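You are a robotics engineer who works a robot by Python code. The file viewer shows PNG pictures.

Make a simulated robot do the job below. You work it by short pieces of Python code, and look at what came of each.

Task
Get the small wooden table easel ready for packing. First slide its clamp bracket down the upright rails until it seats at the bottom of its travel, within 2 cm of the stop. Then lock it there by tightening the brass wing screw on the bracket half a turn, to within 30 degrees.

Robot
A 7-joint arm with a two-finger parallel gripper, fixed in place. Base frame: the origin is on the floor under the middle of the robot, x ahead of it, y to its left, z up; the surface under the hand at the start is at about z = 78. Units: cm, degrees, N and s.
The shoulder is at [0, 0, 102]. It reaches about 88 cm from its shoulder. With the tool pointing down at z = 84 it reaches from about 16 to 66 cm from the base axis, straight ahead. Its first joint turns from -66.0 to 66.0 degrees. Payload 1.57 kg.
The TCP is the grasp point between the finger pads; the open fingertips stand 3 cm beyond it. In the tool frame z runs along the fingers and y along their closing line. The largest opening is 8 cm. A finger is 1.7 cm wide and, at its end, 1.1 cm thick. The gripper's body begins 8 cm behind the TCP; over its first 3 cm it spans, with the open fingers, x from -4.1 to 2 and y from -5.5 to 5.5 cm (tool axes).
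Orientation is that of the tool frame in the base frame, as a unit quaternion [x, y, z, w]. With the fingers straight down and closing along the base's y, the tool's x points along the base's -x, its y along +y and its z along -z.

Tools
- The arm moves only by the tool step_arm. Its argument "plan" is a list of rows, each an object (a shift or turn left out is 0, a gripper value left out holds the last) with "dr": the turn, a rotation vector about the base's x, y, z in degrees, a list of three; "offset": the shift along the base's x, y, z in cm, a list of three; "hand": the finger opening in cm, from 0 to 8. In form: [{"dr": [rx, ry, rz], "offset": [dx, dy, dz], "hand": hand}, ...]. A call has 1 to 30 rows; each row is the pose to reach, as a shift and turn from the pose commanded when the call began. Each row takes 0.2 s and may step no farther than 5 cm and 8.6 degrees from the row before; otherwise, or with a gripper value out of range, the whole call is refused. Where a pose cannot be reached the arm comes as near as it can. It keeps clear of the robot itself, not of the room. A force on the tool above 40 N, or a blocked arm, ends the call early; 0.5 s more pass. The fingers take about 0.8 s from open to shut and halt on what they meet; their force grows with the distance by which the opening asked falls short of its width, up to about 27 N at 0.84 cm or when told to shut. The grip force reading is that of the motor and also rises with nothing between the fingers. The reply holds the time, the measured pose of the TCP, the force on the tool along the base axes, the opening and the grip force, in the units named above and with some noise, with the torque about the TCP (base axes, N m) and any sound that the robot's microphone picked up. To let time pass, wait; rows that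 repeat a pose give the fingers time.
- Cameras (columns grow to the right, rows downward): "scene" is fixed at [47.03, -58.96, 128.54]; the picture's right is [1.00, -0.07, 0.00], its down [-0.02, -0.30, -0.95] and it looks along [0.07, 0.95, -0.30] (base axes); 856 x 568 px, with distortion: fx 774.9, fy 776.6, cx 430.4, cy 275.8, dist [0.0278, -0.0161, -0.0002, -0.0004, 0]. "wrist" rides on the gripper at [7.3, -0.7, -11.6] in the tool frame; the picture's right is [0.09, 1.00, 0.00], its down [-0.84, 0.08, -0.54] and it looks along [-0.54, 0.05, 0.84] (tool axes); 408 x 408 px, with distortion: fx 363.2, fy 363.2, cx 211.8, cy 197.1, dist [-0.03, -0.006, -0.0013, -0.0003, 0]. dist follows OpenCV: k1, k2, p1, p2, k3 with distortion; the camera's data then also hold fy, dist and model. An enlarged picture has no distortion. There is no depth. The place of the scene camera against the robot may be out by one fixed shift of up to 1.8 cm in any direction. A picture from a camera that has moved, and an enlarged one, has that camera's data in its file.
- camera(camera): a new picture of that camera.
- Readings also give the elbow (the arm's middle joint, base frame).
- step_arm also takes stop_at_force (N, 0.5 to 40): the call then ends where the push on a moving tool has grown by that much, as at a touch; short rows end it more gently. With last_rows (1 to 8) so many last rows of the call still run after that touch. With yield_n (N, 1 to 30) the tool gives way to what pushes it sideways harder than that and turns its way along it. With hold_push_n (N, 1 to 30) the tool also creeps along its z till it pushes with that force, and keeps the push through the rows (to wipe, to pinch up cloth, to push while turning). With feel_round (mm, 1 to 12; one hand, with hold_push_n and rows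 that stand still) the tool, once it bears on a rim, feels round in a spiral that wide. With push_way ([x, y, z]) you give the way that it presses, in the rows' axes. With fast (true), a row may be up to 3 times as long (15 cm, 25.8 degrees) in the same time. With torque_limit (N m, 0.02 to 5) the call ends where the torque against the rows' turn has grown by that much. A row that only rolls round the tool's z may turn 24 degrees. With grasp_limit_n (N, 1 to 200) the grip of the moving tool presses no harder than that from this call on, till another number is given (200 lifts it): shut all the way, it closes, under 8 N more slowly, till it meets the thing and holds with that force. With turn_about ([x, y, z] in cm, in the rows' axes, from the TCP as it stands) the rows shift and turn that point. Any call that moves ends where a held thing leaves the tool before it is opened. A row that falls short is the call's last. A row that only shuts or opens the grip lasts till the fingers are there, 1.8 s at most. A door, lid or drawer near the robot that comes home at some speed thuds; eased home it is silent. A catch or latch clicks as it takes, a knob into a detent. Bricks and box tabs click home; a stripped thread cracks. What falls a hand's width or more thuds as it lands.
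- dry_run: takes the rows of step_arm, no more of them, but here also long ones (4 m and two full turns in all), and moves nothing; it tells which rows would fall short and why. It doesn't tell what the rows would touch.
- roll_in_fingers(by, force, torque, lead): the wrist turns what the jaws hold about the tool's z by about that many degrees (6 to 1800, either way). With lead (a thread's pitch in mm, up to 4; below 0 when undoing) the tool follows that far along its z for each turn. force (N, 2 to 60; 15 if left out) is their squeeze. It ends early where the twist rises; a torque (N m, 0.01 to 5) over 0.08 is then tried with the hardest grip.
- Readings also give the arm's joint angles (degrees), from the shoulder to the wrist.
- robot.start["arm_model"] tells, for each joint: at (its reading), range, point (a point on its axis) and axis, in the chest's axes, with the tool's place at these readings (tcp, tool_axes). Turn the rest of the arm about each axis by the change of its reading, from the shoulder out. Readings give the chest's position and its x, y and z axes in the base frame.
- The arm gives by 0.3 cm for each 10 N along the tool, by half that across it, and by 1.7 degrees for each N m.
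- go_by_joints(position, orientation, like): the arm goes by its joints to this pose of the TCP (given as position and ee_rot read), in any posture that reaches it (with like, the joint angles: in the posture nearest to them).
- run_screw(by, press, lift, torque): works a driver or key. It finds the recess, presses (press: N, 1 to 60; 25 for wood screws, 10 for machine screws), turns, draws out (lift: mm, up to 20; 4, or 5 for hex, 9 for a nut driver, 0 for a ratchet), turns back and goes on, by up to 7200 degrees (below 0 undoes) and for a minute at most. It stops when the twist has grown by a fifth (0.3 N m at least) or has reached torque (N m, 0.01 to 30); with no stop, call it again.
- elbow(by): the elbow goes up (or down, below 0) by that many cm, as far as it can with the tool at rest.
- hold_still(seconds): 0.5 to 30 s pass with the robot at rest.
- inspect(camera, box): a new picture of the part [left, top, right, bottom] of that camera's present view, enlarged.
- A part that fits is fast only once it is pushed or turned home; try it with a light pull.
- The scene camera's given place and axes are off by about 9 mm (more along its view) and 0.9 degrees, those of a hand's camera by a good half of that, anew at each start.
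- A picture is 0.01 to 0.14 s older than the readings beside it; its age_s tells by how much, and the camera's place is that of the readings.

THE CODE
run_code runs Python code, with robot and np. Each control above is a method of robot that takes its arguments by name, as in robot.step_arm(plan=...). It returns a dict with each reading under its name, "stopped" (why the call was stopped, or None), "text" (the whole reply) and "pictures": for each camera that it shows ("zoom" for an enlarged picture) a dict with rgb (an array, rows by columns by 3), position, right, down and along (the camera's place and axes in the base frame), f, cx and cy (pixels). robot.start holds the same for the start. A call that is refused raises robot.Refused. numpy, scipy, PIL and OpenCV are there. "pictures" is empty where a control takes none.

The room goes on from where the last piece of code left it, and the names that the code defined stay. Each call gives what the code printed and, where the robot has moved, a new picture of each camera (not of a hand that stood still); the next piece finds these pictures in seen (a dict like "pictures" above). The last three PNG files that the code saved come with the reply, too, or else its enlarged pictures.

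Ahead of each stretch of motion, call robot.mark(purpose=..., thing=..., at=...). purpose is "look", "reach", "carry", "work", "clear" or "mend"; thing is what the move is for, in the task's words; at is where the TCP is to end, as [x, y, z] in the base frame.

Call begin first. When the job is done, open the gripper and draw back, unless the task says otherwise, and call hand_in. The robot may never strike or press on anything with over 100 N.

Request:
begin()

```text
The code runs in /workdir/runs/start0.
t: 0.0
position: [37.69, 9.06, 121.45]
ee_rot: [0.0, 1.0, 0.0, 0.0]
force: [0.0, 0.2, -0.2]
moment: [0.02, -0.01, -0.02]
width: 8.0
gripper_force: 0.1
joint angles: [-13.5, 11.5, 0.1, 72.4, 0.0, 95.9, 13.5]
elbow: [9.76, 2.68, 137.52]
chest position: [0.05, -0.01, 102.05]
chest axes: [[1.0, -0.0002, 0.0], [0.0002, 1.0, 0.0], [0.0, 0.0, 1.0]]
at 0 s; pictures: scene, wrist
```

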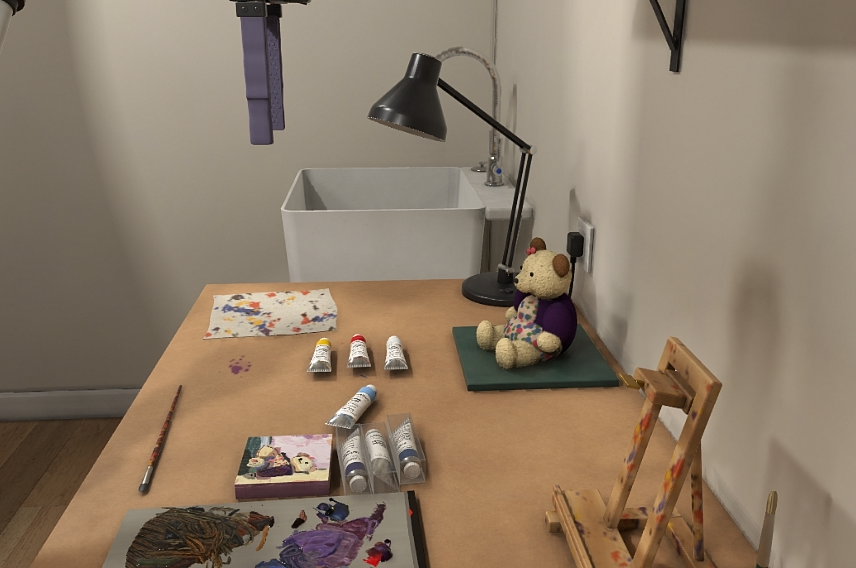

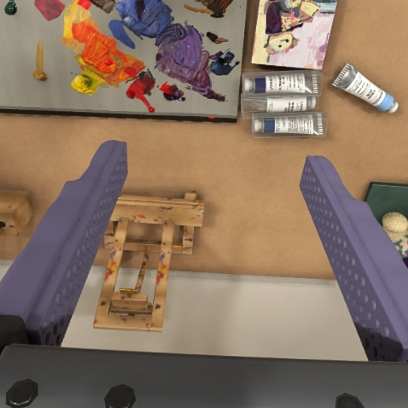

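```python
from PIL import Image
print(robot.start.keys())
print(robot.start['arm_model'])
for k,v in robot.start['pictures'].items():
    print(k,{a:b for a,b in v.items() if a!='rgb'})
r1=robot.inspect(camera='scene',box=[530,320,790,568])
r2=robot.inspect(camera='scene',box=[605,325,735,435])
r3=robot.inspect(camera='wrist',box=[70,180,230,340])
for r in (r1,r2,r3):
    print(r['text']); print({a:b for a,b in r['pictures']['zoom'].items() if a!='rgb'}, r['pictures']['zoom']['rgb'].shape)
```

```text
dict_keys(['stopped', 'text', 't', 'position', 'ee_rot', 'force', 'moment', 'width', 'gripper_force', 'joint angles', 'elbow', 'chest position', 'chest axes', 'pictures', 'arm_model'])
{'at': [-13.48, 11.51, 0.12, 72.42, -0.01, 95.94, 13.49], 'range': [[-64.0, 64.0], [-84.0, 118.0], [-26.0, 95.0], [2.0, 147.0], [-164.0, 164.0], [-115.0, 115.0], [-172.0, 172.0]], 'point': [[0.0, 0.0, -11.8], [0.0, 0.0, 0.0], [3.58, 0.86, 18.11], [9.94, 2.38, 35.63], [18.64, 4.47, 39.44], [37.74, 9.05, 41.49], [37.74, 9.05, 34.89]], 'axis': [[0.0, 0.0, -1.0], [-0.2331, 0.9724, 0.0], [-0.2331, 0.9724, 0.0], [-0.2331, 0.9724, 0.0], [0.9672, 0.2319, 0.1036], [-0.2331, 0.9725, -0.0001], [0.0, -0.0001, -1.0]], 'slides': [False, False, False, False, False, False, False], 'tcp': [37.74, 9.04, 19.39], 'tool_axes': [[-1.0, 0.0002, 0.0], [0.0002, 1.0, -0.0001], [0.0, -0.0001, -1.0]]}
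scene {'position': array([ 47.03, -58.96, 128.54]), 'right': array([ 0.9976, -0.0687,  0.    ]), 'down': array([-0.0207, -0.301 , -0.9534]), 'along': array([ 0.0655,  0.9511, -0.3017]), 'f': 774.9, 'cx': 430.4, 'cy': 275.8, 'fy': 776.6, 'dist': array([ 0.0278, -0.0161, -0.0002, -0.0004,  0.    ]), 'model': 'radial', 'age_s': 0.078}
wrist {'position': array([ 30.42,   8.35, 133.06]), 'right': array([-9.230e-02,  9.957e-01, -8.000e-04]), 'down': array([0.8368, 0.0779, 0.5418]), 'along': array([ 0.5397,  0.0493, -0.8405]), 'f': 363.2, 'cx': 211.8, 'cy': 197.1, 'fy': 363.2, 'dist': array([-0.03  , -0.006 , -0.0013, -0.0003,  0.    ]), 'model': 'radial', 'age_s': 0.027}
2.31 times; it has an f, cx and cy of its own
{'position': array([ 47.03, -58.96, 128.54]), 'right': array([ 0.9976, -0.0687,  0.    ]), 'down': array([-0.0207, -0.301 , -0.9534]), 'along': array([ 0.0655,  0.9511, -0.3017]), 'f': 1786.5, 'cx': -99.1, 'cy': -101.4, 'age_s': 0.078} (569, 856, 3)
5.19 times; it has an f, cx and cy of its own
{'position': array([ 47.03, -58.96, 128.54]), 'right': array([ 0.9976, -0.0687,  0.    ]), 'down': array([-0.0207, -0.301 , -0.9534]), 'along': array([ 0.0655,  0.9511, -0.3017]), 'f': 4020.3, 'cx': -811.5, 'cy': -254.0, 'age_s': 0.078} (569, 856, 3)
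2.52 times; it has an f, cx and cy of its own
{'position': array([ 30.42,   8.35, 133.06]), 'right': array([-9.230e-02,  9.957e-01, -8.000e-04]), 'down': array([0.8368, 0.0779, 0.5418]), 'along': array([ 0.5397,  0.0493, -0.8405]), 'f': 916.3, 'cx': 361.6, 'cy': 43.1, 'age_s': 0.027} (408, 408, 3)
at 0 s; pictures: 002_zoom.png, 003_zoom.png, 004_zoom.png
```

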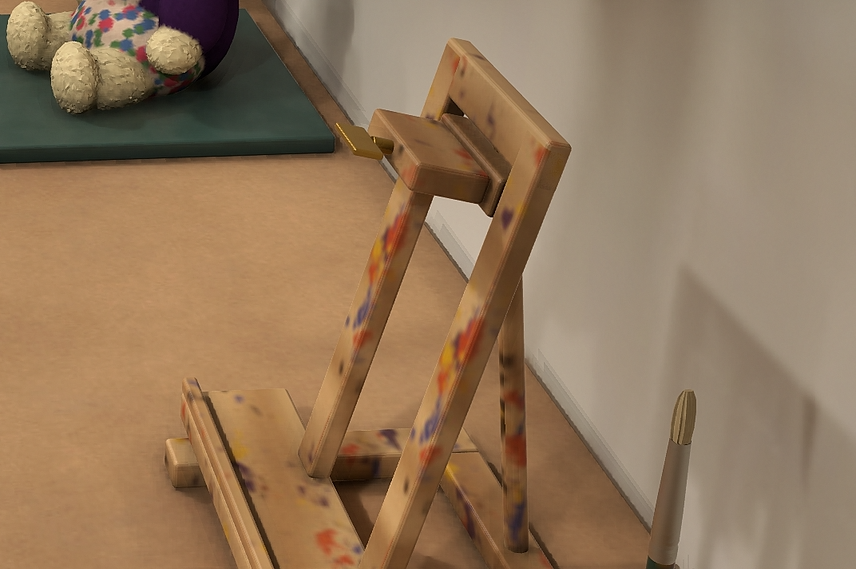

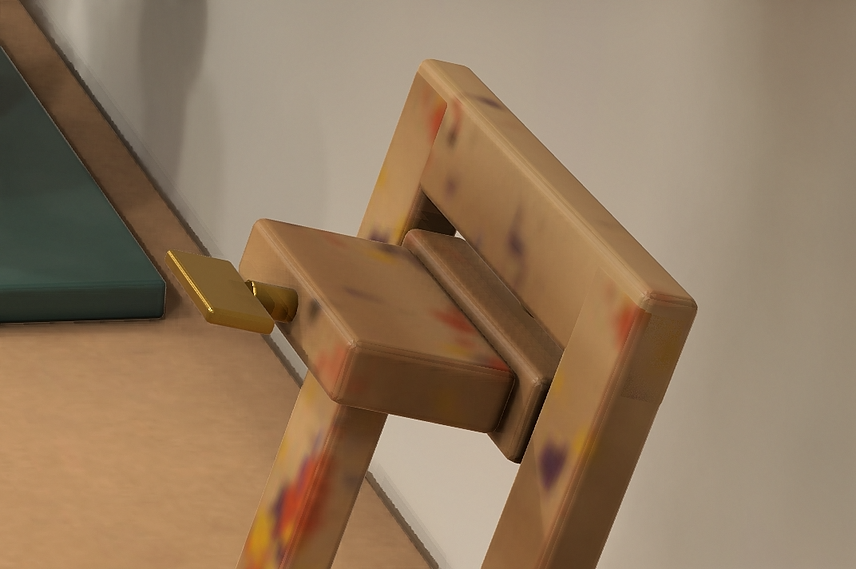

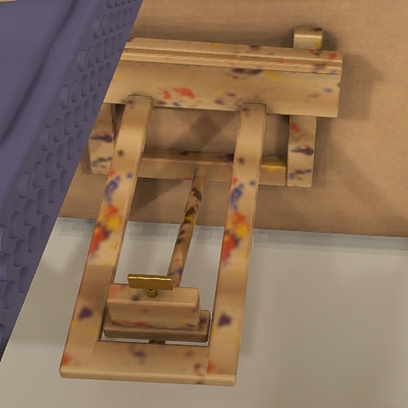

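```python
Z1=r1['pictures']['zoom'];Z2=r2['pictures']['zoom'];Z3=r3['pictures']['zoom']
r4=robot.inspect(camera='wrist',box=[88,262,168,342]);Z4=r4['pictures']['zoom']
r5=robot.inspect(camera='scene',box=[530,440,760,568]);Z5=r5['pictures']['zoom']
Image.fromarray(Z4['rgb']).resize((816,816),Image.LANCZOS).save('z4.png')
Image.fromarray(Z3['rgb']).resize((1020,1020),Image.LANCZOS).save('z3.png')
Image.fromarray(Z5['rgb']).save('z5.png')
for Z in (Z4,Z5):print({a:b for a,b in Z.items() if a!='rgb'})
```

```text
{'position': array([ 30.42,   8.35, 133.06]), 'right': array([-9.230e-02,  9.957e-01, -8.000e-04]), 'down': array([0.8368, 0.0779, 0.5418]), 'along': array([ 0.5397,  0.0493, -0.8405]), 'f': 1819.3, 'cx': 626.9, 'cy': -325.8, 'age_s': 0.027}
{'position': array([ 47.03, -58.96, 128.54]), 'right': array([ 0.9976, -0.0687,  0.    ]), 'down': array([-0.0207, -0.301 , -0.9534]), 'along': array([ 0.0655,  0.9511, -0.3017]), 'f': 2900.0, 'cx': -371.6, 'cy': -529.4, 'age_s': 0.078}
at 0 s; pictures: z4.png, z3.png, z5.png
```

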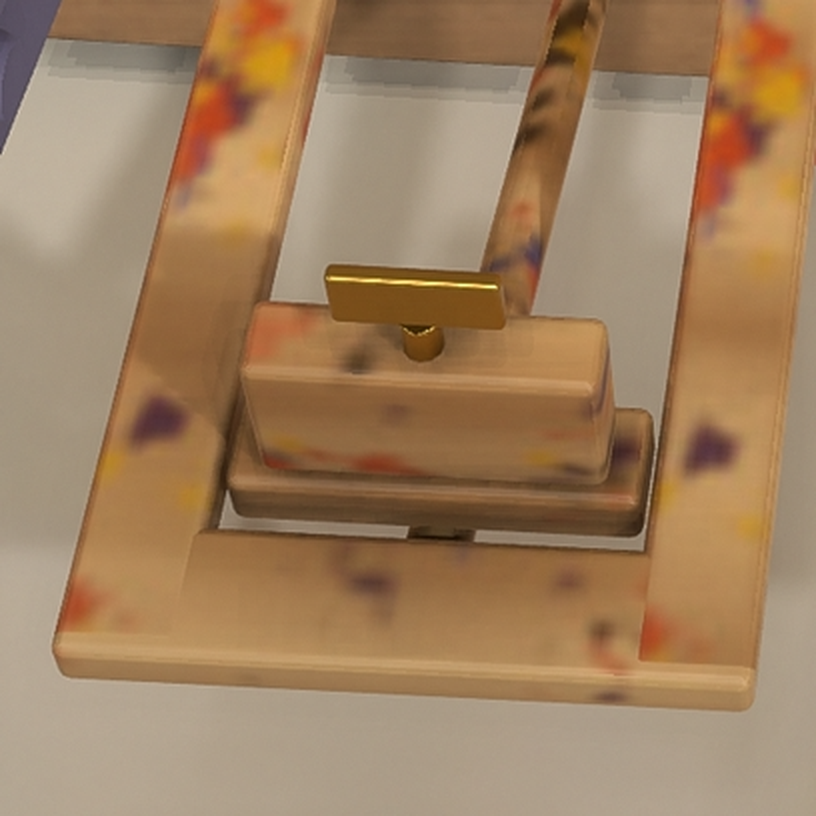

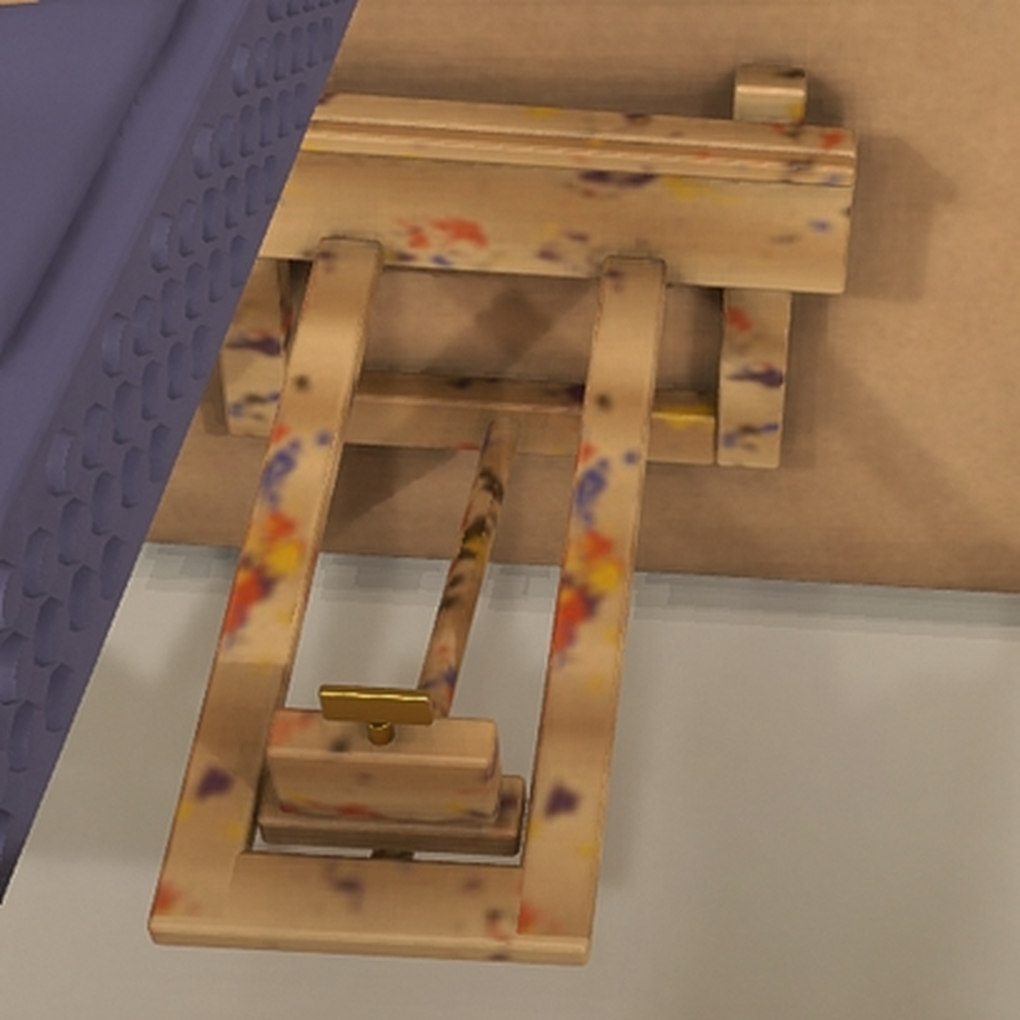

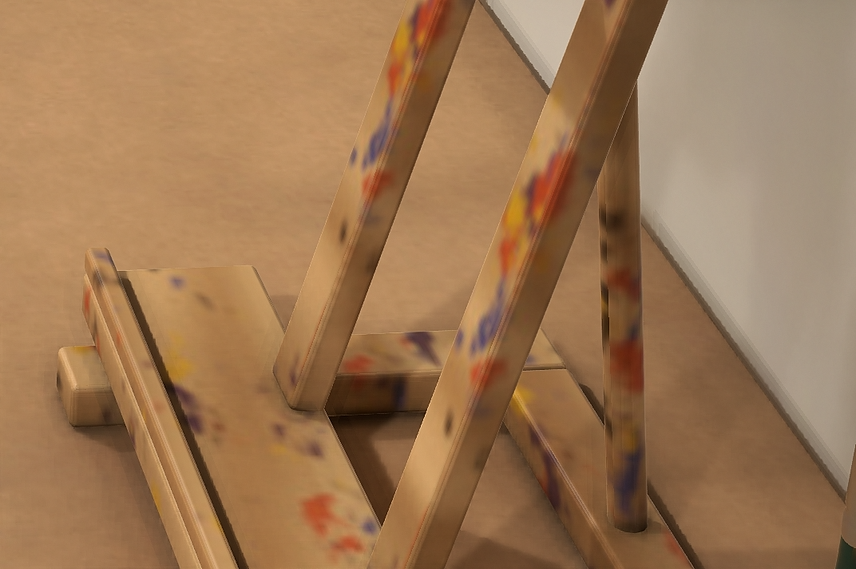

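```python
import cv2
from scipy.spatial.transform import Rotation as Rot
np.set_printoptions(precision=2,suppress=True,linewidth=150)
def ray(C,u,v):
    if 'dist' in C and C['dist'] is not None:
        K=np.array([[C['f'],0,C['cx']],[0,C.get('fy',C['f']),C['cy']],[0,0,1.]])
        x,y=cv2.undistortPoints(np.array([[[u,v]]],float),K,np.array(C['dist']))[0,0]
    else: x,y=(u-C['cx'])/C['f'],(v-C['cy'])/C['f']
    d=C['right']*x+C['down']*y+C['along']; return np.array(C['position'],float),d/np.linalg.norm(d)
def tri(*rs):
    A=np.zeros((3,3));b=np.zeros(3)
    for o,d in rs:
        M=np.eye(3)-np.outer(d,d);A+=M;b+=M@o
    p=np.linalg.solve(A,b)
    return p,[np.linalg.norm(np.cross(p-o,d)) for o,d in rs]
def proj(C,p):
    q=np.array(p)-C['position'];x,y,z=q@C['right'],q@C['down'],q@C['along']
    if 'dist' in C:
        K=np.array([[C['f'],0,C['cx']],[0,C.get('fy',C['f']),C['cy']],[0,0,1.]])
        return cv2.projectPoints(np.array([[x,y,z]]),np.zeros(3),np.zeros(3),K,np.array(C['dist']))[0][0,0]
    return np.array([C['f']*x/z+C['cx'],C['f']*y/z+C['cy']])
def s(u,v,k): return ((u+.5)/k-.5,(v+.5)/k-.5)
obs={'topFN':((Z2,645,300),(Z4,*s(55,640,2))),
'topBN':((Z2,696,302),(Z4,*s(60,675,2))),
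'topFF':((Z2,422,62),(Z4,*s(754,672,2))),
'brTN':((Z2,352,345),(Z4,*s(243,370,2))),
'brBN':((Z2,333,400),(Z4,*s(256,302,2))),
'brTF':((Z2,258,220),(Z4,*s(602,388,2))),
'brTNback':((Z2,514,374),(Z4,*s(264,468,2))),
'wingFN':((Z2,208,317),(Z4,*s(327,270,2))),
'wingFF':((Z2,167,253),(Z4,*s(501,277,2))),
'wingBN':((Z2,272,326),(Z4,*s(332,320,2))),
'railbotIn':((Z5,291,406),(Z3,*s(606,256,2.5))),
'railbotOut':((Z5,274,372),(Z3,*s(665,260,2.5))),
'purpleN':((Z2,552,465),(Z4,*s(158,420,2))),
'darkF':((Z5,344,232),(Z3,*s(603,401,2.5))),
'darkN':((Z5,449,421),(Z3,*s(301,383,2.5))),
'shelfBF':((Z5,254,265),(Z3,*s(843,291,2.5))),
'lipTF':((Z5,90,249),(Z3,*s(855,158,2.5))),
'footTF':((Z5,60,348),(Z3,*s(805,90,2.5))),
'footBackF':((Z5,543,329),(Z3,*s(779,467,2.5))),
'slideTN':((Z2,545,380),(Z4,*s(229,485,2))),
'slideTF':((Z2,410,231),(Z4,*s(643,503,2))),
}
P={}
for k,o in obs.items():
    p,e=tri(*[ray(*a) for a in o]);P[k]=p;print(k,p,np.round(e,2))
def un(v): return v/np.linalg.norm(v)
print(un(P['topFF']-P['railbotOut']),un(P['purpleN']-P['darkN']),un(P['topFF']-P['topFN']),un(P['darkF']-P['darkN']),un(P['brTN']-P['brTNback']))
```

```text
topFN [ 73.23  -3.98 101.4 ] [0.27 0.27]
topBN [ 74.04  -4.   101.35] [0.27 0.27]
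topFF [ 73.11   5.44 101.47] [0.37 0.37]
brTN [69.59 -1.65 99.67] [0.23 0.23]
brBN [69.34 -1.68 98.71] [0.24 0.24]
brTF [69.58  3.14 99.66] [0.28 0.28]
brTNback [72.31 -1.66 99.05] [0.24 0.24]
wingFN [67.6  -0.45 99.65] [0.24 0.24]
wingFF [67.57  1.83 99.69] [0.3 0.3]
wingBN [68.7  -0.47 99.48] [0.21 0.21]
railbotIn [68.33  3.66 82.91] [0.17 0.17]
railbotOut [68.36  5.26 82.83] [0.15 0.15]
purpleN [72.36 -3.32 98.29] [0.24 0.24]
darkF [69.47  4.13 87.66] [0.21 0.21]
darkN [69.58 -3.6  87.61] [0.16 0.16]
shelfBF [69.13 10.2  82.78] [0.25 0.25]
lipTF [64.35 10.17 83.45] [0.35 0.35]
footTF [63.43  8.7  81.44] [0.17 0.17]
footBackF [77.05  8.85 81.25] [0.23 0.23]
slideTN [72.61 -2.14 99.16] [0.26 0.26]
slideTF [72.49  3.62 99.14] [0.28 0.28]
[0.25 0.01 0.97] [0.25 0.03 0.97] [-0.01  1.    0.01] [-0.01  1.    0.01] [-0.98  0.    0.22]
at 0 s; pictures: none, as the robot has not moved
```

```python
r6=robot.inspect(camera='scene',box=[190,0,350,160]);Z6=r6['pictures']['zoom']
S0=robot.start['pictures']['scene'];W0=robot.start['pictures']['wrist']
tcp=np.array(robot.start['position'])
im=Z6['rgb'].copy()
for dx in(-.85,.85):
  for dy in(-5.1,-4,4,5.1):
    p=tcp+[dx,dy,-3];u=proj(Z6,p);print(dx,dy,u,proj(W0,p));cv2.circle(im,tuple(int(round(a)) for a in u),2,(255,0,0),-1)
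Image.fromarray(im).save('a.png')
im=cv2.resize(W0['rgb'],None,fx=2.5,fy=2.5,interpolation=cv2.INTER_CUBIC)
for dx in(-.85,.85):
  for dy in(-5.1,-4,4,5.1):
    p=tcp+[dx,dy,-3];u=(proj(W0,p)+.5)*2.5-.5;cv2.circle(im,tuple(int(round(a)) for a in u),2,(255,0,0),-1)
Image.fromarray(im).save('b.png')

M=robot.start['arm_model'];chest=np.array(robot.start['chest position'])
def fk(q,full=False):
    R=np.eye(3);t=np.zeros(3);pts=[]
    for i in range(7):
        a=un(np.array(M['axis'][i]));p=np.array(M['point'][i]);pts.append(R@p+t+chest)
        Ri=Rot.from_rotvec(a*np.radians(q[i]-M['at'][i])).as_matrix()
        t=R@(p-Ri@p)+t;R=R@Ri
    T=R@np.array(M['tcp'])+t+chest;Rt=R@np.array(M['tool_axes']).T
    return (T,Rt,pts) if full else (T,Rt)
from scipy.optimize import least_squares
lo,hi=np.array(M['range']).T
def ik(p,R,q0):
    def f(q):
        T,Rt=fk(q);return np.r_[T-p,20*Rot.from_matrix(Rt@R.T).as_rotvec(),0.002*(q[2]-q0[2])]
    r=least_squares(f,np.clip(q0,lo+1e-3,hi-1e-3),bounds=(lo,hi));return r.x,np.linalg.norm(r.fun[:6])
tilt=np.radians(14.5);yaw=np.radians(0.7)
Rz=Rot.from_euler('z',yaw).as_matrix()
A=Rz@np.array([np.cos(tilt),0,-np.sin(tilt)]);U=Rz@np.array([np.sin(tilt),0,np.cos(tilt)]);L=Rz@np.array([0,1.,0])
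Rg=np.array([-L,np.cross(A,-L),A]).T
print(Rg)
F=np.array([69.45,.72,99.2])
for d,dn in((9,0),(1.5,0),(1.5,8),(1.5,15)):
    print(d,dn,ik(F-A*d-U*dn,Rg,np.array([0,20,0,90,0,-30,90.])),ik(F-A*d-U*dn,Rg,np.array([0,20,0,90,0,-30,-90.])))
```

```text
-0.85 -5.1 [354.28 574.44] [ 96.37 129.78]
-0.85 -4 [361.64 566.64] [122.1  131.94]
-0.85 4 [408.62 516.89] [304.97 147.7 ]
-0.85 5.1 [414.3  510.87] [329.27 149.84]
0.85 -5.1 [430.81 573.6 ] [ 99.27 164.83]
0.85 -4 [436.89 565.83] [123.59 166.8 ]
0.85 4 [475.74 516.24] [296.61 180.89]
0.85 5.1 [480.44 510.24] [319.64 182.78]
[[ 0.01 -0.25  0.97]
 [-1.   -0.    0.01]
 [-0.   -0.97 -0.25]]
9 0 (array([  1.47, -16.35,  95.  ,  43.94, 164.  ,  17.89, 104.66]), np.float64(1.0592560463294451)) (array([ -0.52,  33.82,   0.  , 117.77,  -0.24, -47.1 , -89.88]), np.float64(1.9019530524123953e-11))
1.5 0 (array([  0.41,   3.97,  95.  ,  15.49, 164.  ,   9.79, 105.48]), np.float64(0.6229205672101866)) (array([ -0.55,  43.11,   0.  , 101.38,  -0.23, -39.99, -89.86]), np.float64(5.917298851884192e-12))
1.5 8 (array([  1.76,   8.68,  95.  ,  23.67, 164.  ,  22.58, 104.13]), np.float64(1.4040858827566773)) (array([ -0.54,  51.18,   0.  , 105.88,  -0.2 , -52.57, -89.92]), np.float64(2.2437617222308267e-14))
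1.5 15 (array([  2.79,  16.38,  95.  ,  25.66, 164.  ,  32.3 , 102.61]), np.float64(1.917611893590373)) (array([ -0.54,  59.74,   0.  , 107.04,  -0.18, -62.29, -89.96]), np.float64(3.914919457555717e-12))
at 0 s; pictures: a.png, b.png
```

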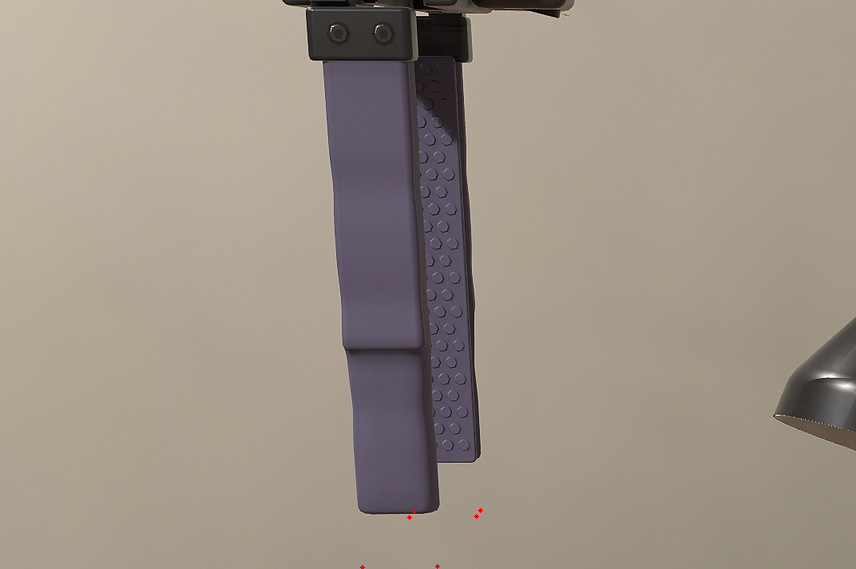

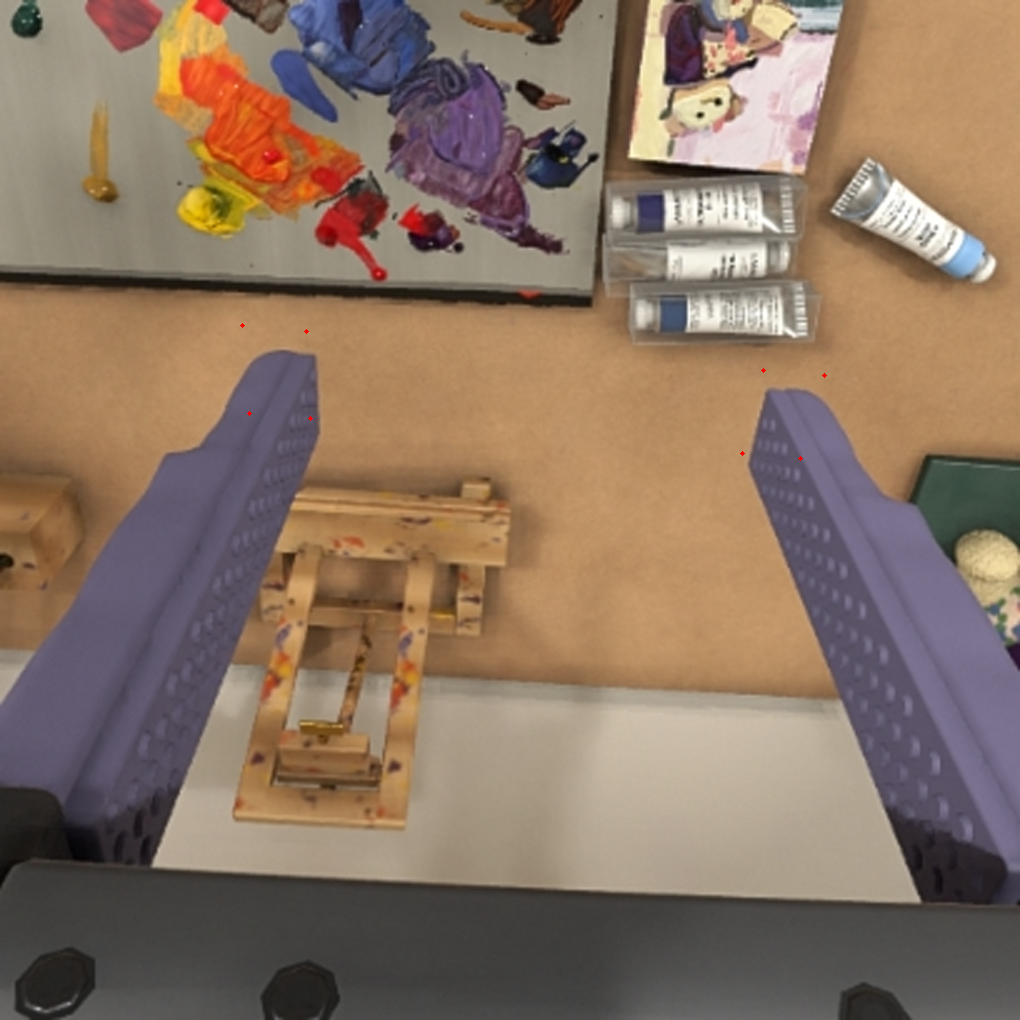

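```python
def adj(C,x,Rt=None):
    D=dict(C);dp=np.array(x[:3]);rv=np.radians(x[3:6])
    if Rt is not None: dp=Rt@dp;rv=Rt@rv
    Q=Rot.from_rotvec(rv).as_matrix();D['position']=np.array(C['position'])+dp
    for k in('right','down','along'):D[k]=Q@np.array(C[k])
    return D
R0=Rot.from_quat(robot.start['ee_rot']).as_matrix()
# observations: (name, cam, tool-rot or None, u, v, sigma px)
OB=[]
for k,o in obs.items():
    OB.append((k,o[0][0],None,o[0][1],o[0][2],o[0][0]['f']/775*0.7))
    OB.append((k,o[1][0],R0,o[1][1],o[1][2],o[1][0]['f']/363*0.6))
ex={'redspot':((410,512),(530,294)),'palCorner':((407,492),(592,296)),'canvasNR':((330,481),(631,158)),'matFL':((467,383),(926,457))}
for k,(a,b) in ex.items():
    if k=='redspot':continue
    OB.append((k,S0,None,*a,1.5));OB.append((k,W0,R0,*s(*b,2.5),1.2));P[k]=tri(ray(S0,*a),ray(W0,*s(*b,2.5)))[0];print(k,P[k])
FX=[(tcp+[-.8,-4,-3],W0,R0,*s(316,355,2.5),1.5),(tcp+[.8,-4,-3],W0,R0,*s(319,433,2.5),1.5),(tcp+[-.8,4,-3],W0,R0,*s(768,391,2.5),1.5),(tcp+[.8,4,-3],W0,R0,*s(749,465,2.5),1.5),
(tcp+[.8,4,-3],Z6,None,476,462,3),(tcp+[.8,-4,-3],Z6,None,438,508,3),(tcp+[-.8,-5.1,-3],Z6,None,359,513,4)]
def pj(C,p):
    q=np.array(p)-C['position'];x,y,z=q@C['right'],q@C['down'],q@C['along'];x/=z;y/=z
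    if 'dist' in C:
        k1,k2,p1,p2,k3=C['dist'];r2=x*x+y*y;g=1+k1*r2+k2*r2*r2
        x,y=x*g+2*p1*x*y+p2*(r2+2*x*x),y*g+p1*(r2+2*y*y)+2*p2*x*y
    return np.array([C['f']*x+C['cx'],C.get('fy',C['f'])*y+C['cy']])
def bundle():
    names=sorted({o[0] for o in OB});ix={n:i for i,n in enumerate(names)}
    def cam(x,C,Rt): return adj(C,x[:6]) if Rt is None else adj(C,x[6:12],Rt)
    def f(x):
        Q=x[12:].reshape(-1,3);r=[x[:3]/.8,x[3:6]/.55,x[6:9]/.3,x[9:12]/.35]
        for n,C,Rt,u,v,sg in OB:r.append((pj(cam(x,C,Rt),Q[ix[n]])-[u,v])/sg)
        for p,C,Rt,u,v,sg in FX:r.append((pj(cam(x,C,Rt),p)-[u,v])/sg)
        for a,b in(('topFN','topFF'),('darkN','darkF'),('brTN','brTF'),('footTF','footBackF')):r.append([(Q[ix[a]][2]-Q[ix[b]][2])/.1])
        return np.concatenate(r)
    x0=np.r_[np.zeros(12),np.concatenate([P[n] for n in names])]
    r=least_squares(f,x0,loss='soft_l1');print('cost',r.cost,'scene',r.x[:6],'wrist',r.x[6:12])
    return r.x[:6],r.x[6:12],{n:r.x[12:].reshape(-1,3)[ix[n]] for n in names}
xs,xw,PB=bundle()
for k,v in PB.items():print(k,v)
print(un(PB['topFF']-PB['railbotOut']),un(PB['purpleN']-PB['darkN']),un(PB['topFF']-PB['topFN']),un(PB['darkF']-PB['darkN']))
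```

```text
palCorner [49.49 13.78 81.12]
canvasNR [41.19 14.78 82.2 ]
matFL [58.26 36.9  82.43]
cost 6.162693582451916 scene [ 0.14 -0.21 -0.67 -0.52 -0.14  0.23] wrist [ 0.3  -0.17  0.04 -0.15  0.08  0.28]
brBN [69.45 -2.15 97.8 ]
brTF [69.72  2.73 98.73]
brTN [69.7  -2.12 98.76]
brTNback [72.41 -2.13 98.18]
canvasNR [41.16 14.91 80.37]
darkF [69.66  3.77 86.55]
darkN [69.72 -4.06 86.57]
footBackF [77.31  8.57 80.06]
footTF [63.65  8.49 80.06]
lipTF [64.65  9.98 82.16]
matFL [58.61 37.62 80.52]
palCorner [49.58 13.8  79.42]
purpleN [72.45 -3.81 97.42]
railbotIn [68.53  3.32 81.7 ]
railbotOut [68.56  4.95 81.59]
shelfBF [69.38  9.98 81.49]
slideTF [72.63  3.22 98.22]
slideTN [72.71 -2.62 98.29]
topBN [ 74.1   -4.5  100.54]
topFF [ 73.25   5.08 100.57]
topFN [ 73.3   -4.48 100.59]
wingBN [68.8  -0.93 98.55]
wingFF [67.71  1.42 98.75]
wingFN [67.72 -0.9  98.72]
[0.24 0.01 0.97] [0.24 0.02 0.97] [-0.01  1.   -0.  ] [-0.01  1.   -0.  ]
at 0 s; pictures: none, as the robot has not moved
```

```python
def frame(tilt,yaw):
    t=np.radians(tilt);Rz=Rot.from_euler('z',yaw,degrees=True).as_matrix()
    A=Rz@np.array([np.cos(t),0,-np.sin(t)]);U=Rz@np.array([np.sin(t),0,np.cos(t)]);L=Rz@np.array([0,1.,0])
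    return A,U,L,np.array([-L,np.cross(A,-L),A]).T
A,U,L,Rg=frame(14.0,0.5)
F=np.array([69.57,.3,98.27])
cmd_p=np.array(robot.start['position']);cmd_R=R0.copy()
def rows(poses):
    return [{'offset':[float(a) for a in p-cmd_p],'dr':[float(a) for a in Rot.from_matrix(R@cmd_R.T).as_rotvec(degrees=True)],'hand':float(h)} for p,R,h in poses]
def chk(poses):
    pp,RR=cmd_p,cmd_R;o=[]
    for p,R,h in poses:
        o.append((np.linalg.norm(p-pp),np.degrees(Rot.from_matrix(R@RR.T).magnitude())));pp,RR=p,R
    return np.max(o,0)
def ease(n,r=.25):
    t=(np.arange(n)+.5)/n;v=np.minimum(1,np.minimum(t,1-t)/r);return np.cumsum(v)/v.sum()
pre=F-A*8
def inplane(az,pitch,roll):
    return Rot.from_euler('z',az,degrees=True).as_matrix()@Rot.from_euler('y',-(90-pitch),degrees=True).as_matrix()@R0@Rot.from_euler('z',roll,degrees=True).as_matrix()
az0=np.degrees(np.arctan2(cmd_p[1],cmd_p[0]))
print(inplane(az0,90,az0),inplane(.5,14,-90),Rg)
poses=[];c1=pre-A*9
for t in ease(22):
    p=(1-t)**2*cmd_p+2*t*(1-t)*c1+t*t*pre
    az=np.degrees(np.arctan2(p[1],p[0]))+t*(0.5-np.degrees(np.arctan2(pre[1],pre[0])))
    poses.append((p,inplane(az,90+(14-90)*t,az0+(-90-az0)*t),8+(3.6-8)*min(1,t*1.3)))
print(chk(poses),poses[-1])
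print(robot.dry_run(plan=rows(poses))['text'])
```

```text
[[-1.  0.  0.]
 [-0.  1.  0.]
 [ 0.  0. -1.]] [[ 0.01 -0.24  0.97]
 [-1.   -0.    0.01]
 [-0.   -0.97 -0.24]] [[ 0.01 -0.24  0.97]
 [-1.   -0.    0.01]
 [-0.   -0.97 -0.24]]
[2.76 7.7 ] (array([ 61.81,   0.23, 100.21]), array([[ 0.01, -0.24,  0.97],
       [-1.  , -0.  ,  0.01],
       [-0.  , -0.97, -0.24]]), 3.5999999999999996)
every row is in reach
at 0 s; pictures: scene, wrist
```

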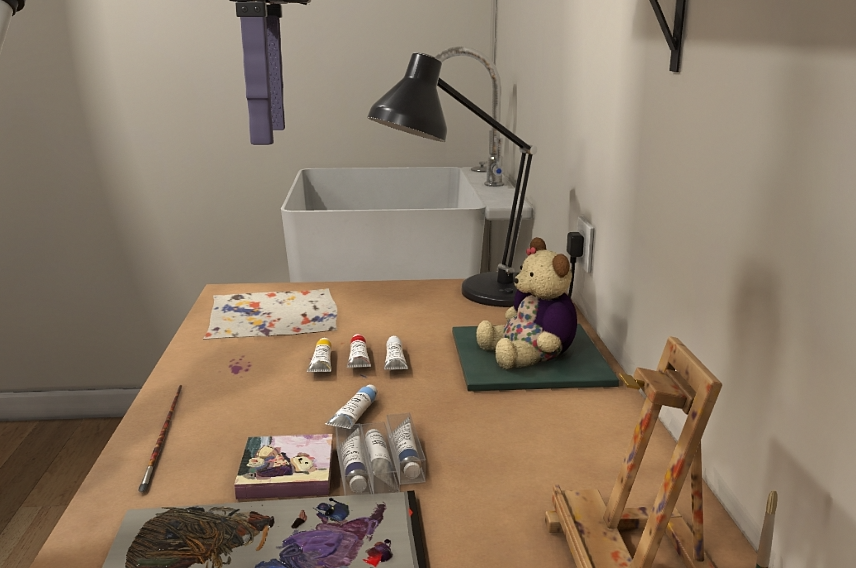

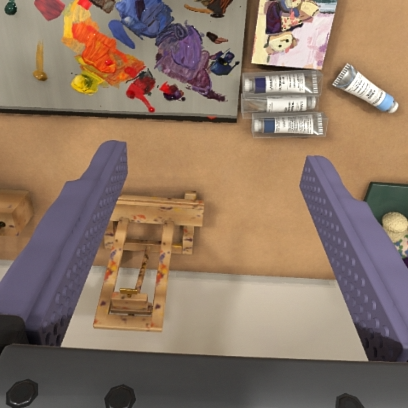

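```python
def go(poses,**kw):
    global cmd_p,cmd_R
    r=robot.step_arm(plan=rows(poses),**kw)
    if r['stopped'] is None: cmd_p,cmd_R=poses[-1][0].copy(),poses[-1][1].copy()
    print(r['text']);return r
robot.mark(purpose='reach',thing='clamp bracket',at=[float(a) for a in pre])
ra=go(poses)
```

```text
t: 4.7
position: [61.85, 0.16, 100.1]
ee_rot: [0.559, -0.556, 0.433, -0.437]
force: [0.4, -0.3, -0.1]
moment: [-0.01, 0.01, 0.01]
width: 3.54
gripper_force: 0.1
joint angles: [0.0, 18.5, 34.2, 94.6, -0.5, -43.4, -89.7]
elbow: [22.5, 0.23, 128.32]
joints allow a turn about the tool's z of: [260.0, -80.0]
chest position: [0.05, -0.01, 102.05]
chest axes: [[1.0, 0.0, 0.0], [0.0, 1.0, 0.0], [0.0, 0.0, 1.0]]
at 5 s; pictures: scene, wrist
```

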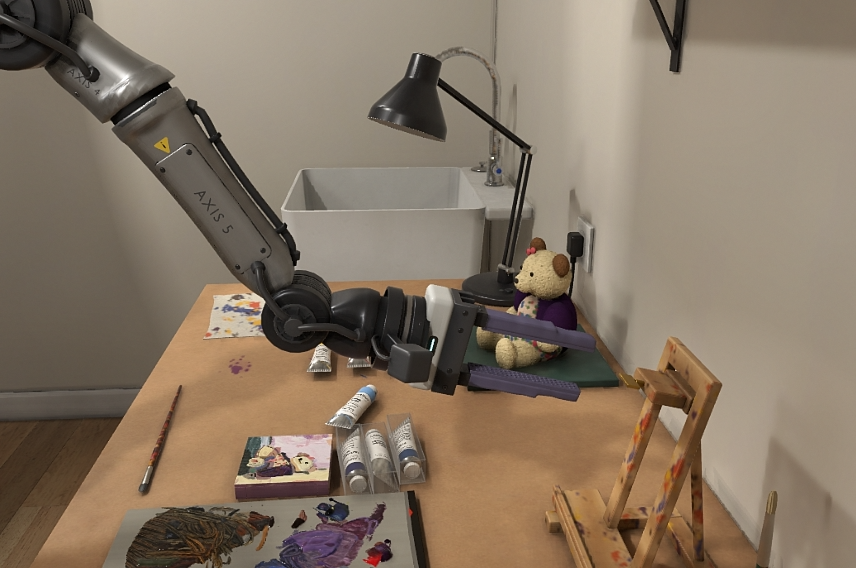

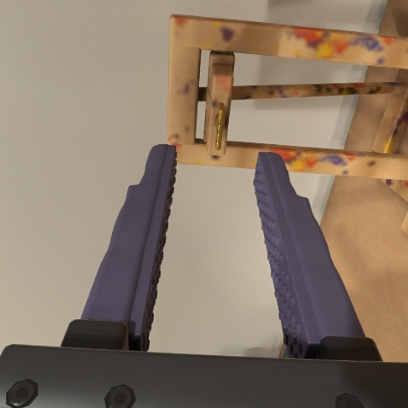

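```python
W1=seen['wrist'];S1=seen['scene'];R1=Rot.from_quat(ra['ee_rot']).as_matrix();t1=np.array(ra['position'])
Z7=robot.inspect(camera='wrist',box=[140,5,310,175])['pictures']['zoom']
Z8=robot.inspect(camera='scene',box=[530,315,730,435])['pictures']['zoom']
Z9=robot.inspect(camera='scene',box=[250,250,520,420])['pictures']['zoom']
def show(Z,name,pts,k=1,x=None,Rt=None):
    im=cv2.resize(Z['rgb'],None,fx=k,fy=k,interpolation=cv2.INTER_CUBIC)
    C=Z if x is None else adj(Z,x,Rt)
    for p in pts:
        u=(pj(C,p)+.5)*k-.5;cv2.circle(im,tuple(int(round(a)) for a in u),2,(0,255,0),-1)
    Image.fromarray(im).save(name)
tips=[t1+R1@[dx,dy,3] for dx in(-.8,.8) for dy in(-1.78,1.78)]
show(Z7,'a.png',list(PB.values())+tips,2.5,xw,R1);show(Z8,'b.png',list(PB.values())+tips,1,xs);show(Z9,'c.png',[])
print(t1,R1,ra['width'])
for k in PB:print(k,(pj(adj(Z7,xw,R1),PB[k])+.5)*2.5-.5)
for p in tips:print((pj(adj(Z7,xw,R1),p)+.5)*2.5-.5,pj(adj(Z8,xs),p))
```

```text
[ 61.85   0.16 100.1 ] [[ 0.01 -0.24  0.97]
 [-1.    0.    0.01]
 [-0.   -0.97 -0.24]] 3.54
brBN [521.05 479.31]
brTF [374.98 951.98]
brTN [410.97 473.48]
brTNback [404.45 392.95]
canvasNR [5275.43 5909.1 ]
darkF [1371.92  990.98]
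darkN [1622.64  293.64]
footBackF [1342.23 1001.6 ]
footTF [2031.03 1578.24]
lipTF [1764.27 1629.05]
matFL [1416.98 3039.42]
palCorner [3283.29 3356.42]
purpleN [492.27 216.42]
railbotIn [1791.73  986.25]
railbotOut [1740.48 1100.54]
shelfBF [1552.41 1376.14]
slideTF [359.67 867.68]
slideTN [389.87 335.24]
topBN [148.69  93.05]
topFF [144.4  992.05]
topFN [155.67 107.98]
wingBN [445.94 637.68]
wingFF [432.13 928.67]
wingFN [458.27 685.71]
[ 223.29 1040.38] [273.91 185.59]
[ 676.4  1074.23] [220.19 343.38]
[230.61 852.81] [296.14 218.74]
[707.92 890.37] [240.85 379.64]
at 5 s; pictures: a.png, b.png, c.png
```

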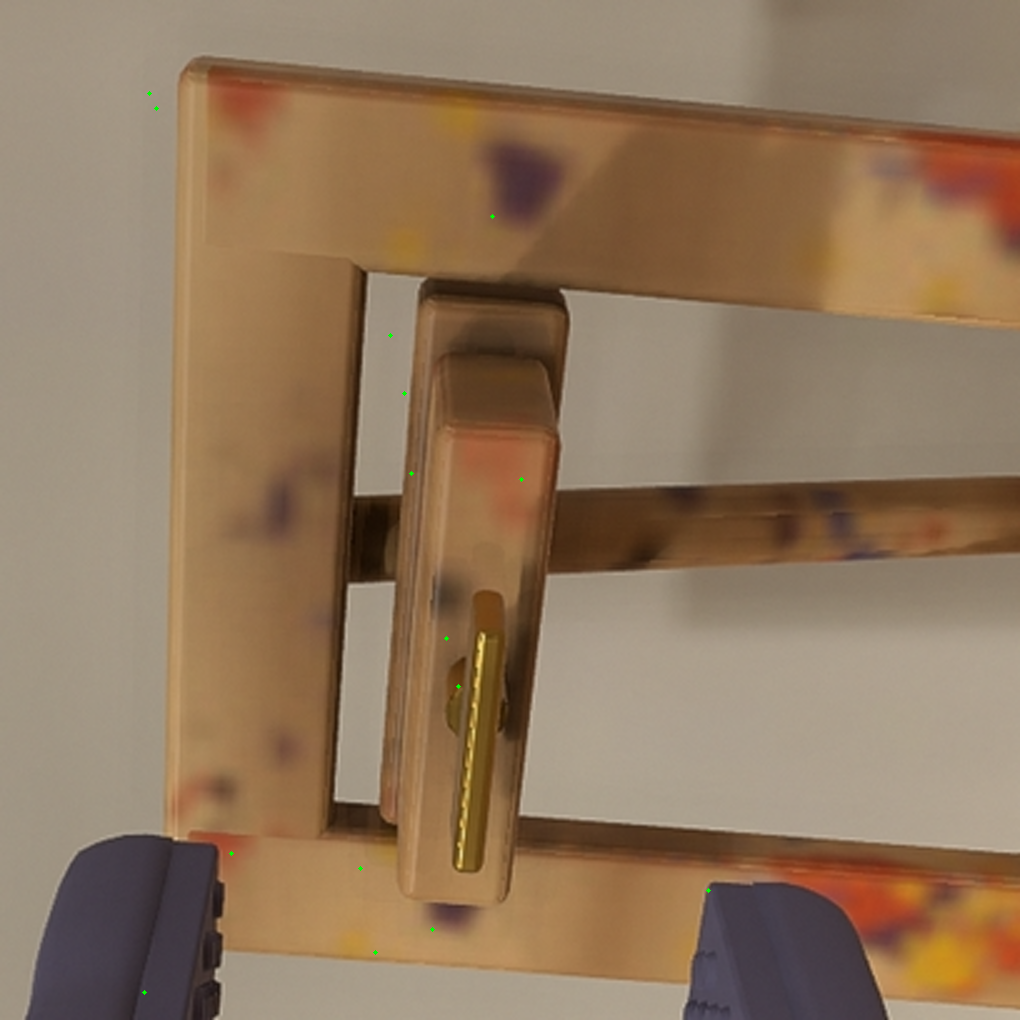

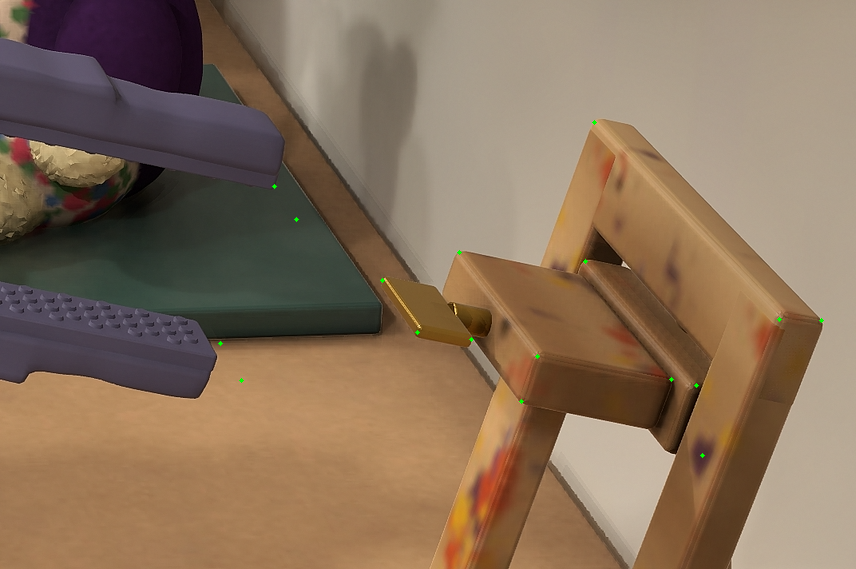

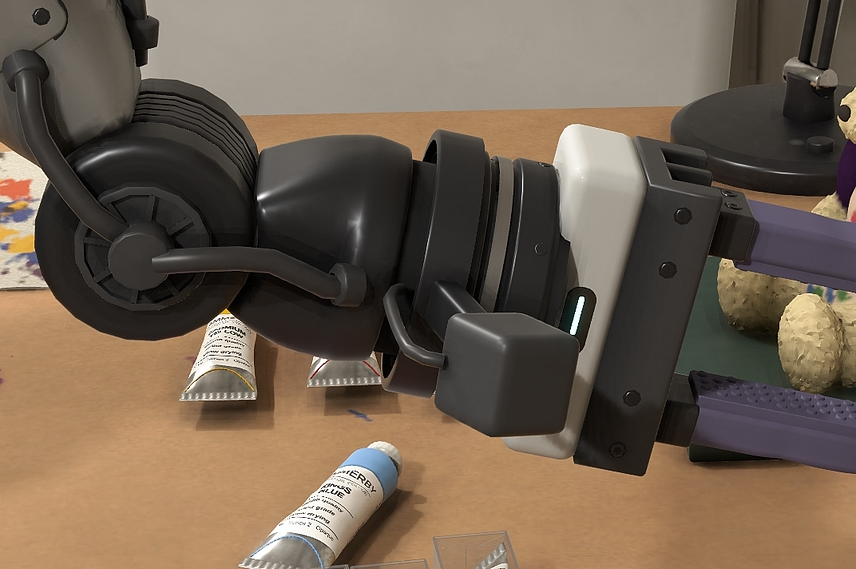

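```python
for n,uv in {'topFN':(185,72),'purpleN':(523,183),'brTN':(440,432),'brBN':(556,436),'brTF':(400,895),'brTNback':(438,358),'wingFN':(487,637),'wingFF':(466,868),'wingBN':(488,594),'slideTN':(421,298)}.items():
    OB.append((n,Z7,R1,*s(*uv,2.5),2.0))
# finger corners: (tcp,Rtool,sx,dy, cam,Rt,u,v,sig)
FG=[(tcp,R0,1,-4,W0,R0,*s(316,355,2.5),1.2),(tcp,R0,-1,-4,W0,R0,*s(319,433,2.5),1.5),(tcp,R0,1,4,W0,R0,*s(768,391,2.5),1.2),(tcp,R0,-1,4,W0,R0,*s(749,465,2.5),1.5),
(tcp,R0,-1,4,Z6,None,476,462,3),(tcp,R0,-1,-4,Z6,None,438,508,3),(tcp,R0,1,-5.1,Z6,None,359,513,5),
(t1,R1,1,-1.8,Z7,R1,*s(218,846,2.5),2),(t1,R1,1,1.8,Z7,R1,*s(708,885,2.5),2),
(t1,R1,1,-1.8,Z8,None,277,186,3),(t1,R1,1,1.8,Z8,None,217,358,3),(t1,R1,-1,1.8,Z8,None,199,320,3)]
def bundle():
    names=sorted({o[0] for o in OB});ix={n:i for i,n in enumerate(names)}
    def cam(x,C,Rt): return adj(C,x[:6]) if Rt is None else adj(C,x[6:12],Rt)
    def f(x):
        Q=x[15:].reshape(-1,3);r=[x[:3]/.8,x[3:6]/.55,x[6:9]/.3,x[9:12]/.35,x[12:15]/[.15,.06,.06]]
        for n,C,Rt,u,v,sg in OB:r.append((pj(cam(x,C,Rt),Q[ix[n]])-[u,v])/sg)
        for t,R,sx,dy,C,Rt,u,v,sg in FG:r.append((pj(cam(x,C,Rt),t+R@[sx*(.8+x[13]),dy+np.sign(dy)*x[14],3+x[12]])-[u,v])/sg)
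        for a,b in(('topFN','topFF'),('darkN','darkF'),('brTN','brTF'),('footTF','footBackF')):r.append([(Q[ix[a]][2]-Q[ix[b]][2])/.1])
        return np.concatenate(r)
    x0=np.r_[np.zeros(15),np.concatenate([P[n] for n in names])]
    r=least_squares(f,x0,loss='soft_l1');print('cost',r.cost,'scene',r.x[:6],'wrist',r.x[6:12],'finger',r.x[12:15])
    return r.x[:6],r.x[6:12],{n:r.x[15:].reshape(-1,3)[ix[n]] for n in names}
xs,xw,PB=bundle()
for k,v in PB.items():print(k,v,R1.T@(v-t1))
print(un(PB['topFF']-PB['railbotOut'])*100,un(PB['purpleN']-PB['darkN'])*100,un(PB['topFF']-PB['topFN'])*100,un(PB['darkF']-PB['darkN'])*100)
show(Z7,'a.png',list(PB.values())+tips,2.5,xw,R1);show(Z8,'b.png',list(PB.values())+tips,1,xs)
```

```text
cost 15.148972644358887 scene [ 0.13 -1.53 -0.53 -0.57 -0.13  0.07] wrist [ 0.42 -0.12 -0.18 -0.12  0.13  0.48] finger [0.09 0.01 0.07]
brBN [70.03 -2.46 97.3 ] [2.68 0.73 8.6 ]
brTF [70.29  2.41 98.32] [-2.19 -0.32  8.64]
brTN [70.27 -2.42 98.32] [ 2.64 -0.32  8.58]
brTNback [73.05 -2.43 97.67] [ 2.67 -0.37 11.44]
canvasNR [41.24 15.02 79.52] [-14.96  24.98 -14.88]
darkF [70.26  3.56 85.84] [-3.32 11.79 11.64]
darkN [70.3  -4.42 85.86] [ 4.66 11.75 11.62]
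footBackF [78.06  8.42 79.21] [-8.11 16.32 20.86]
footTF [64.14  8.39 79.21] [-8.18 19.7   7.36]
lipTF [65.17  9.91 81.35] [-9.69 17.38  7.84]
matFL [59.1  38.12 79.67] [-37.94  20.49   2.57]
palCorner [49.82 13.86 78.55] [-13.74  23.83  -6.33]
purpleN [73.09 -4.13 96.91] [ 4.38  0.36 11.64]
railbotIn [69.1   3.11 80.9 ] [-2.86 16.87 11.72]
railbotOut [69.14  4.76 80.78] [-4.52 16.97 11.8 ]
shelfBF [69.99  9.89 80.67] [-9.64 16.87 12.69]
slideTF [73.28  3.   97.73] [-2.76 -0.48 11.68]
slideTN [73.35 -2.94 97.81] [ 3.18 -0.58 11.69]
topBN [ 74.76  -4.87 100.11] [ 5.12 -3.15 12.48]
topFF [ 73.91   4.89 100.15] [-4.64 -2.98 11.72]
topFN [ 73.94  -4.85 100.18] [ 5.09 -3.02 11.67]
wingBN [69.37 -1.19 98.03] [1.41 0.18 7.79]
wingFF [68.26  1.11 98.29] [-0.9   0.2   6.67]
wingFN [68.26 -1.19 98.29] [1.39 0.2  6.65]
[23.94  0.61 97.09] [24.47  2.5  96.93] [ -0.25 100.    -0.34] [ -0.53 100.    -0.31]
at 5 s; pictures: a.png, b.png
```

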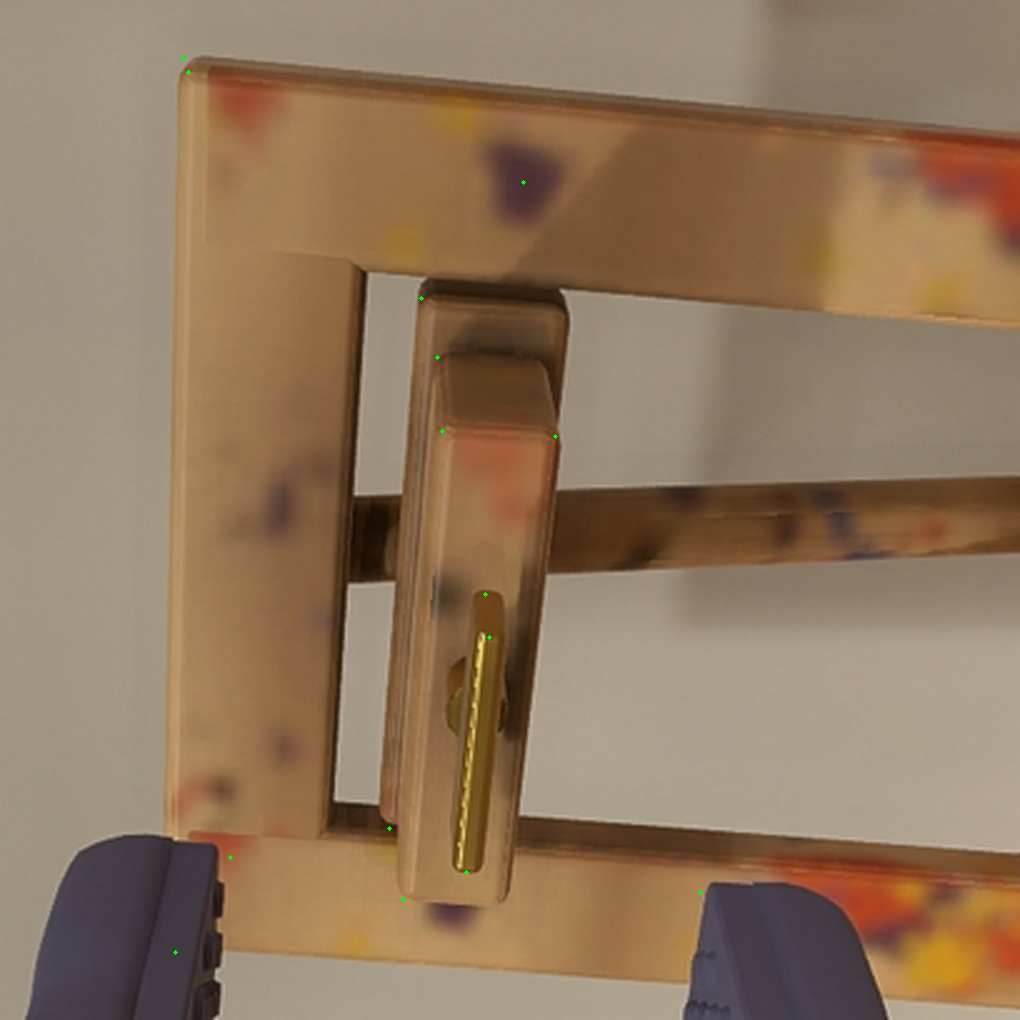

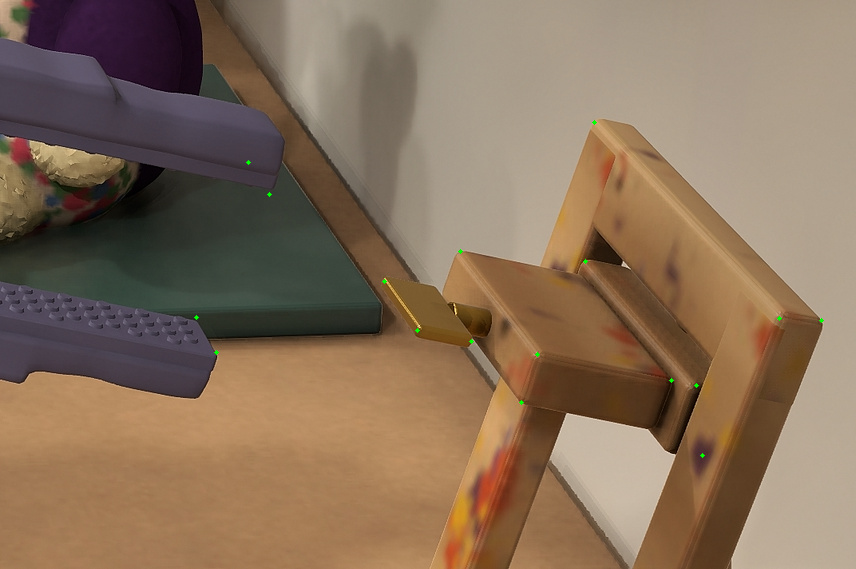

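```python
A,U,L,Rg=frame(13.9,0.2)
F=np.array([70.16,-.02,97.81])
sag=np.array([-.03,.05,.09])
g=F-A*1.5+sag
p0=cmd_p.copy();poses=[]
for t in ease(8,.35):
    lat=(g-p0)-A*((g-p0)@A)
    poses.append((p0+A*((g-p0)@A)*t+lat*min(1,t*2),Rg,3.6-1.0*t))
poses.append((g,Rg,0.0))
print(chk(poses))
robot.mark(purpose='reach',thing='clamp bracket',at=[float(a) for a in g])
rb=go(poses,grasp_limit_n=15)
Z=robot.inspect(camera='scene',box=[580,325,740,435])
```

```text
[1.37 0.32]
t: 7.9
position: [68.61, -0.08, 98.21]
ee_rot: [0.559, -0.557, 0.433, -0.436]
force: [-0.7, 0.4, -0.4]
moment: [0.04, 0.0, 0.0]
width: 1.16
gripper_force: 12.3
joint angles: [0.2, 30.5, 30.0, 81.0, -0.9, -37.5, -89.3]
elbow: [26.99, -0.2, 124.6]
joints allow a turn about the tool's z of: [260.0, -80.0]
chest position: [0.05, -0.01, 102.05]
chest axes: [[1.0, 0.0, 0.0], [0.0, 1.0, 0.0], [0.0, 0.0, 1.0]]
at 8 s; pictures: scene, wrist, 016_zoom.png
```

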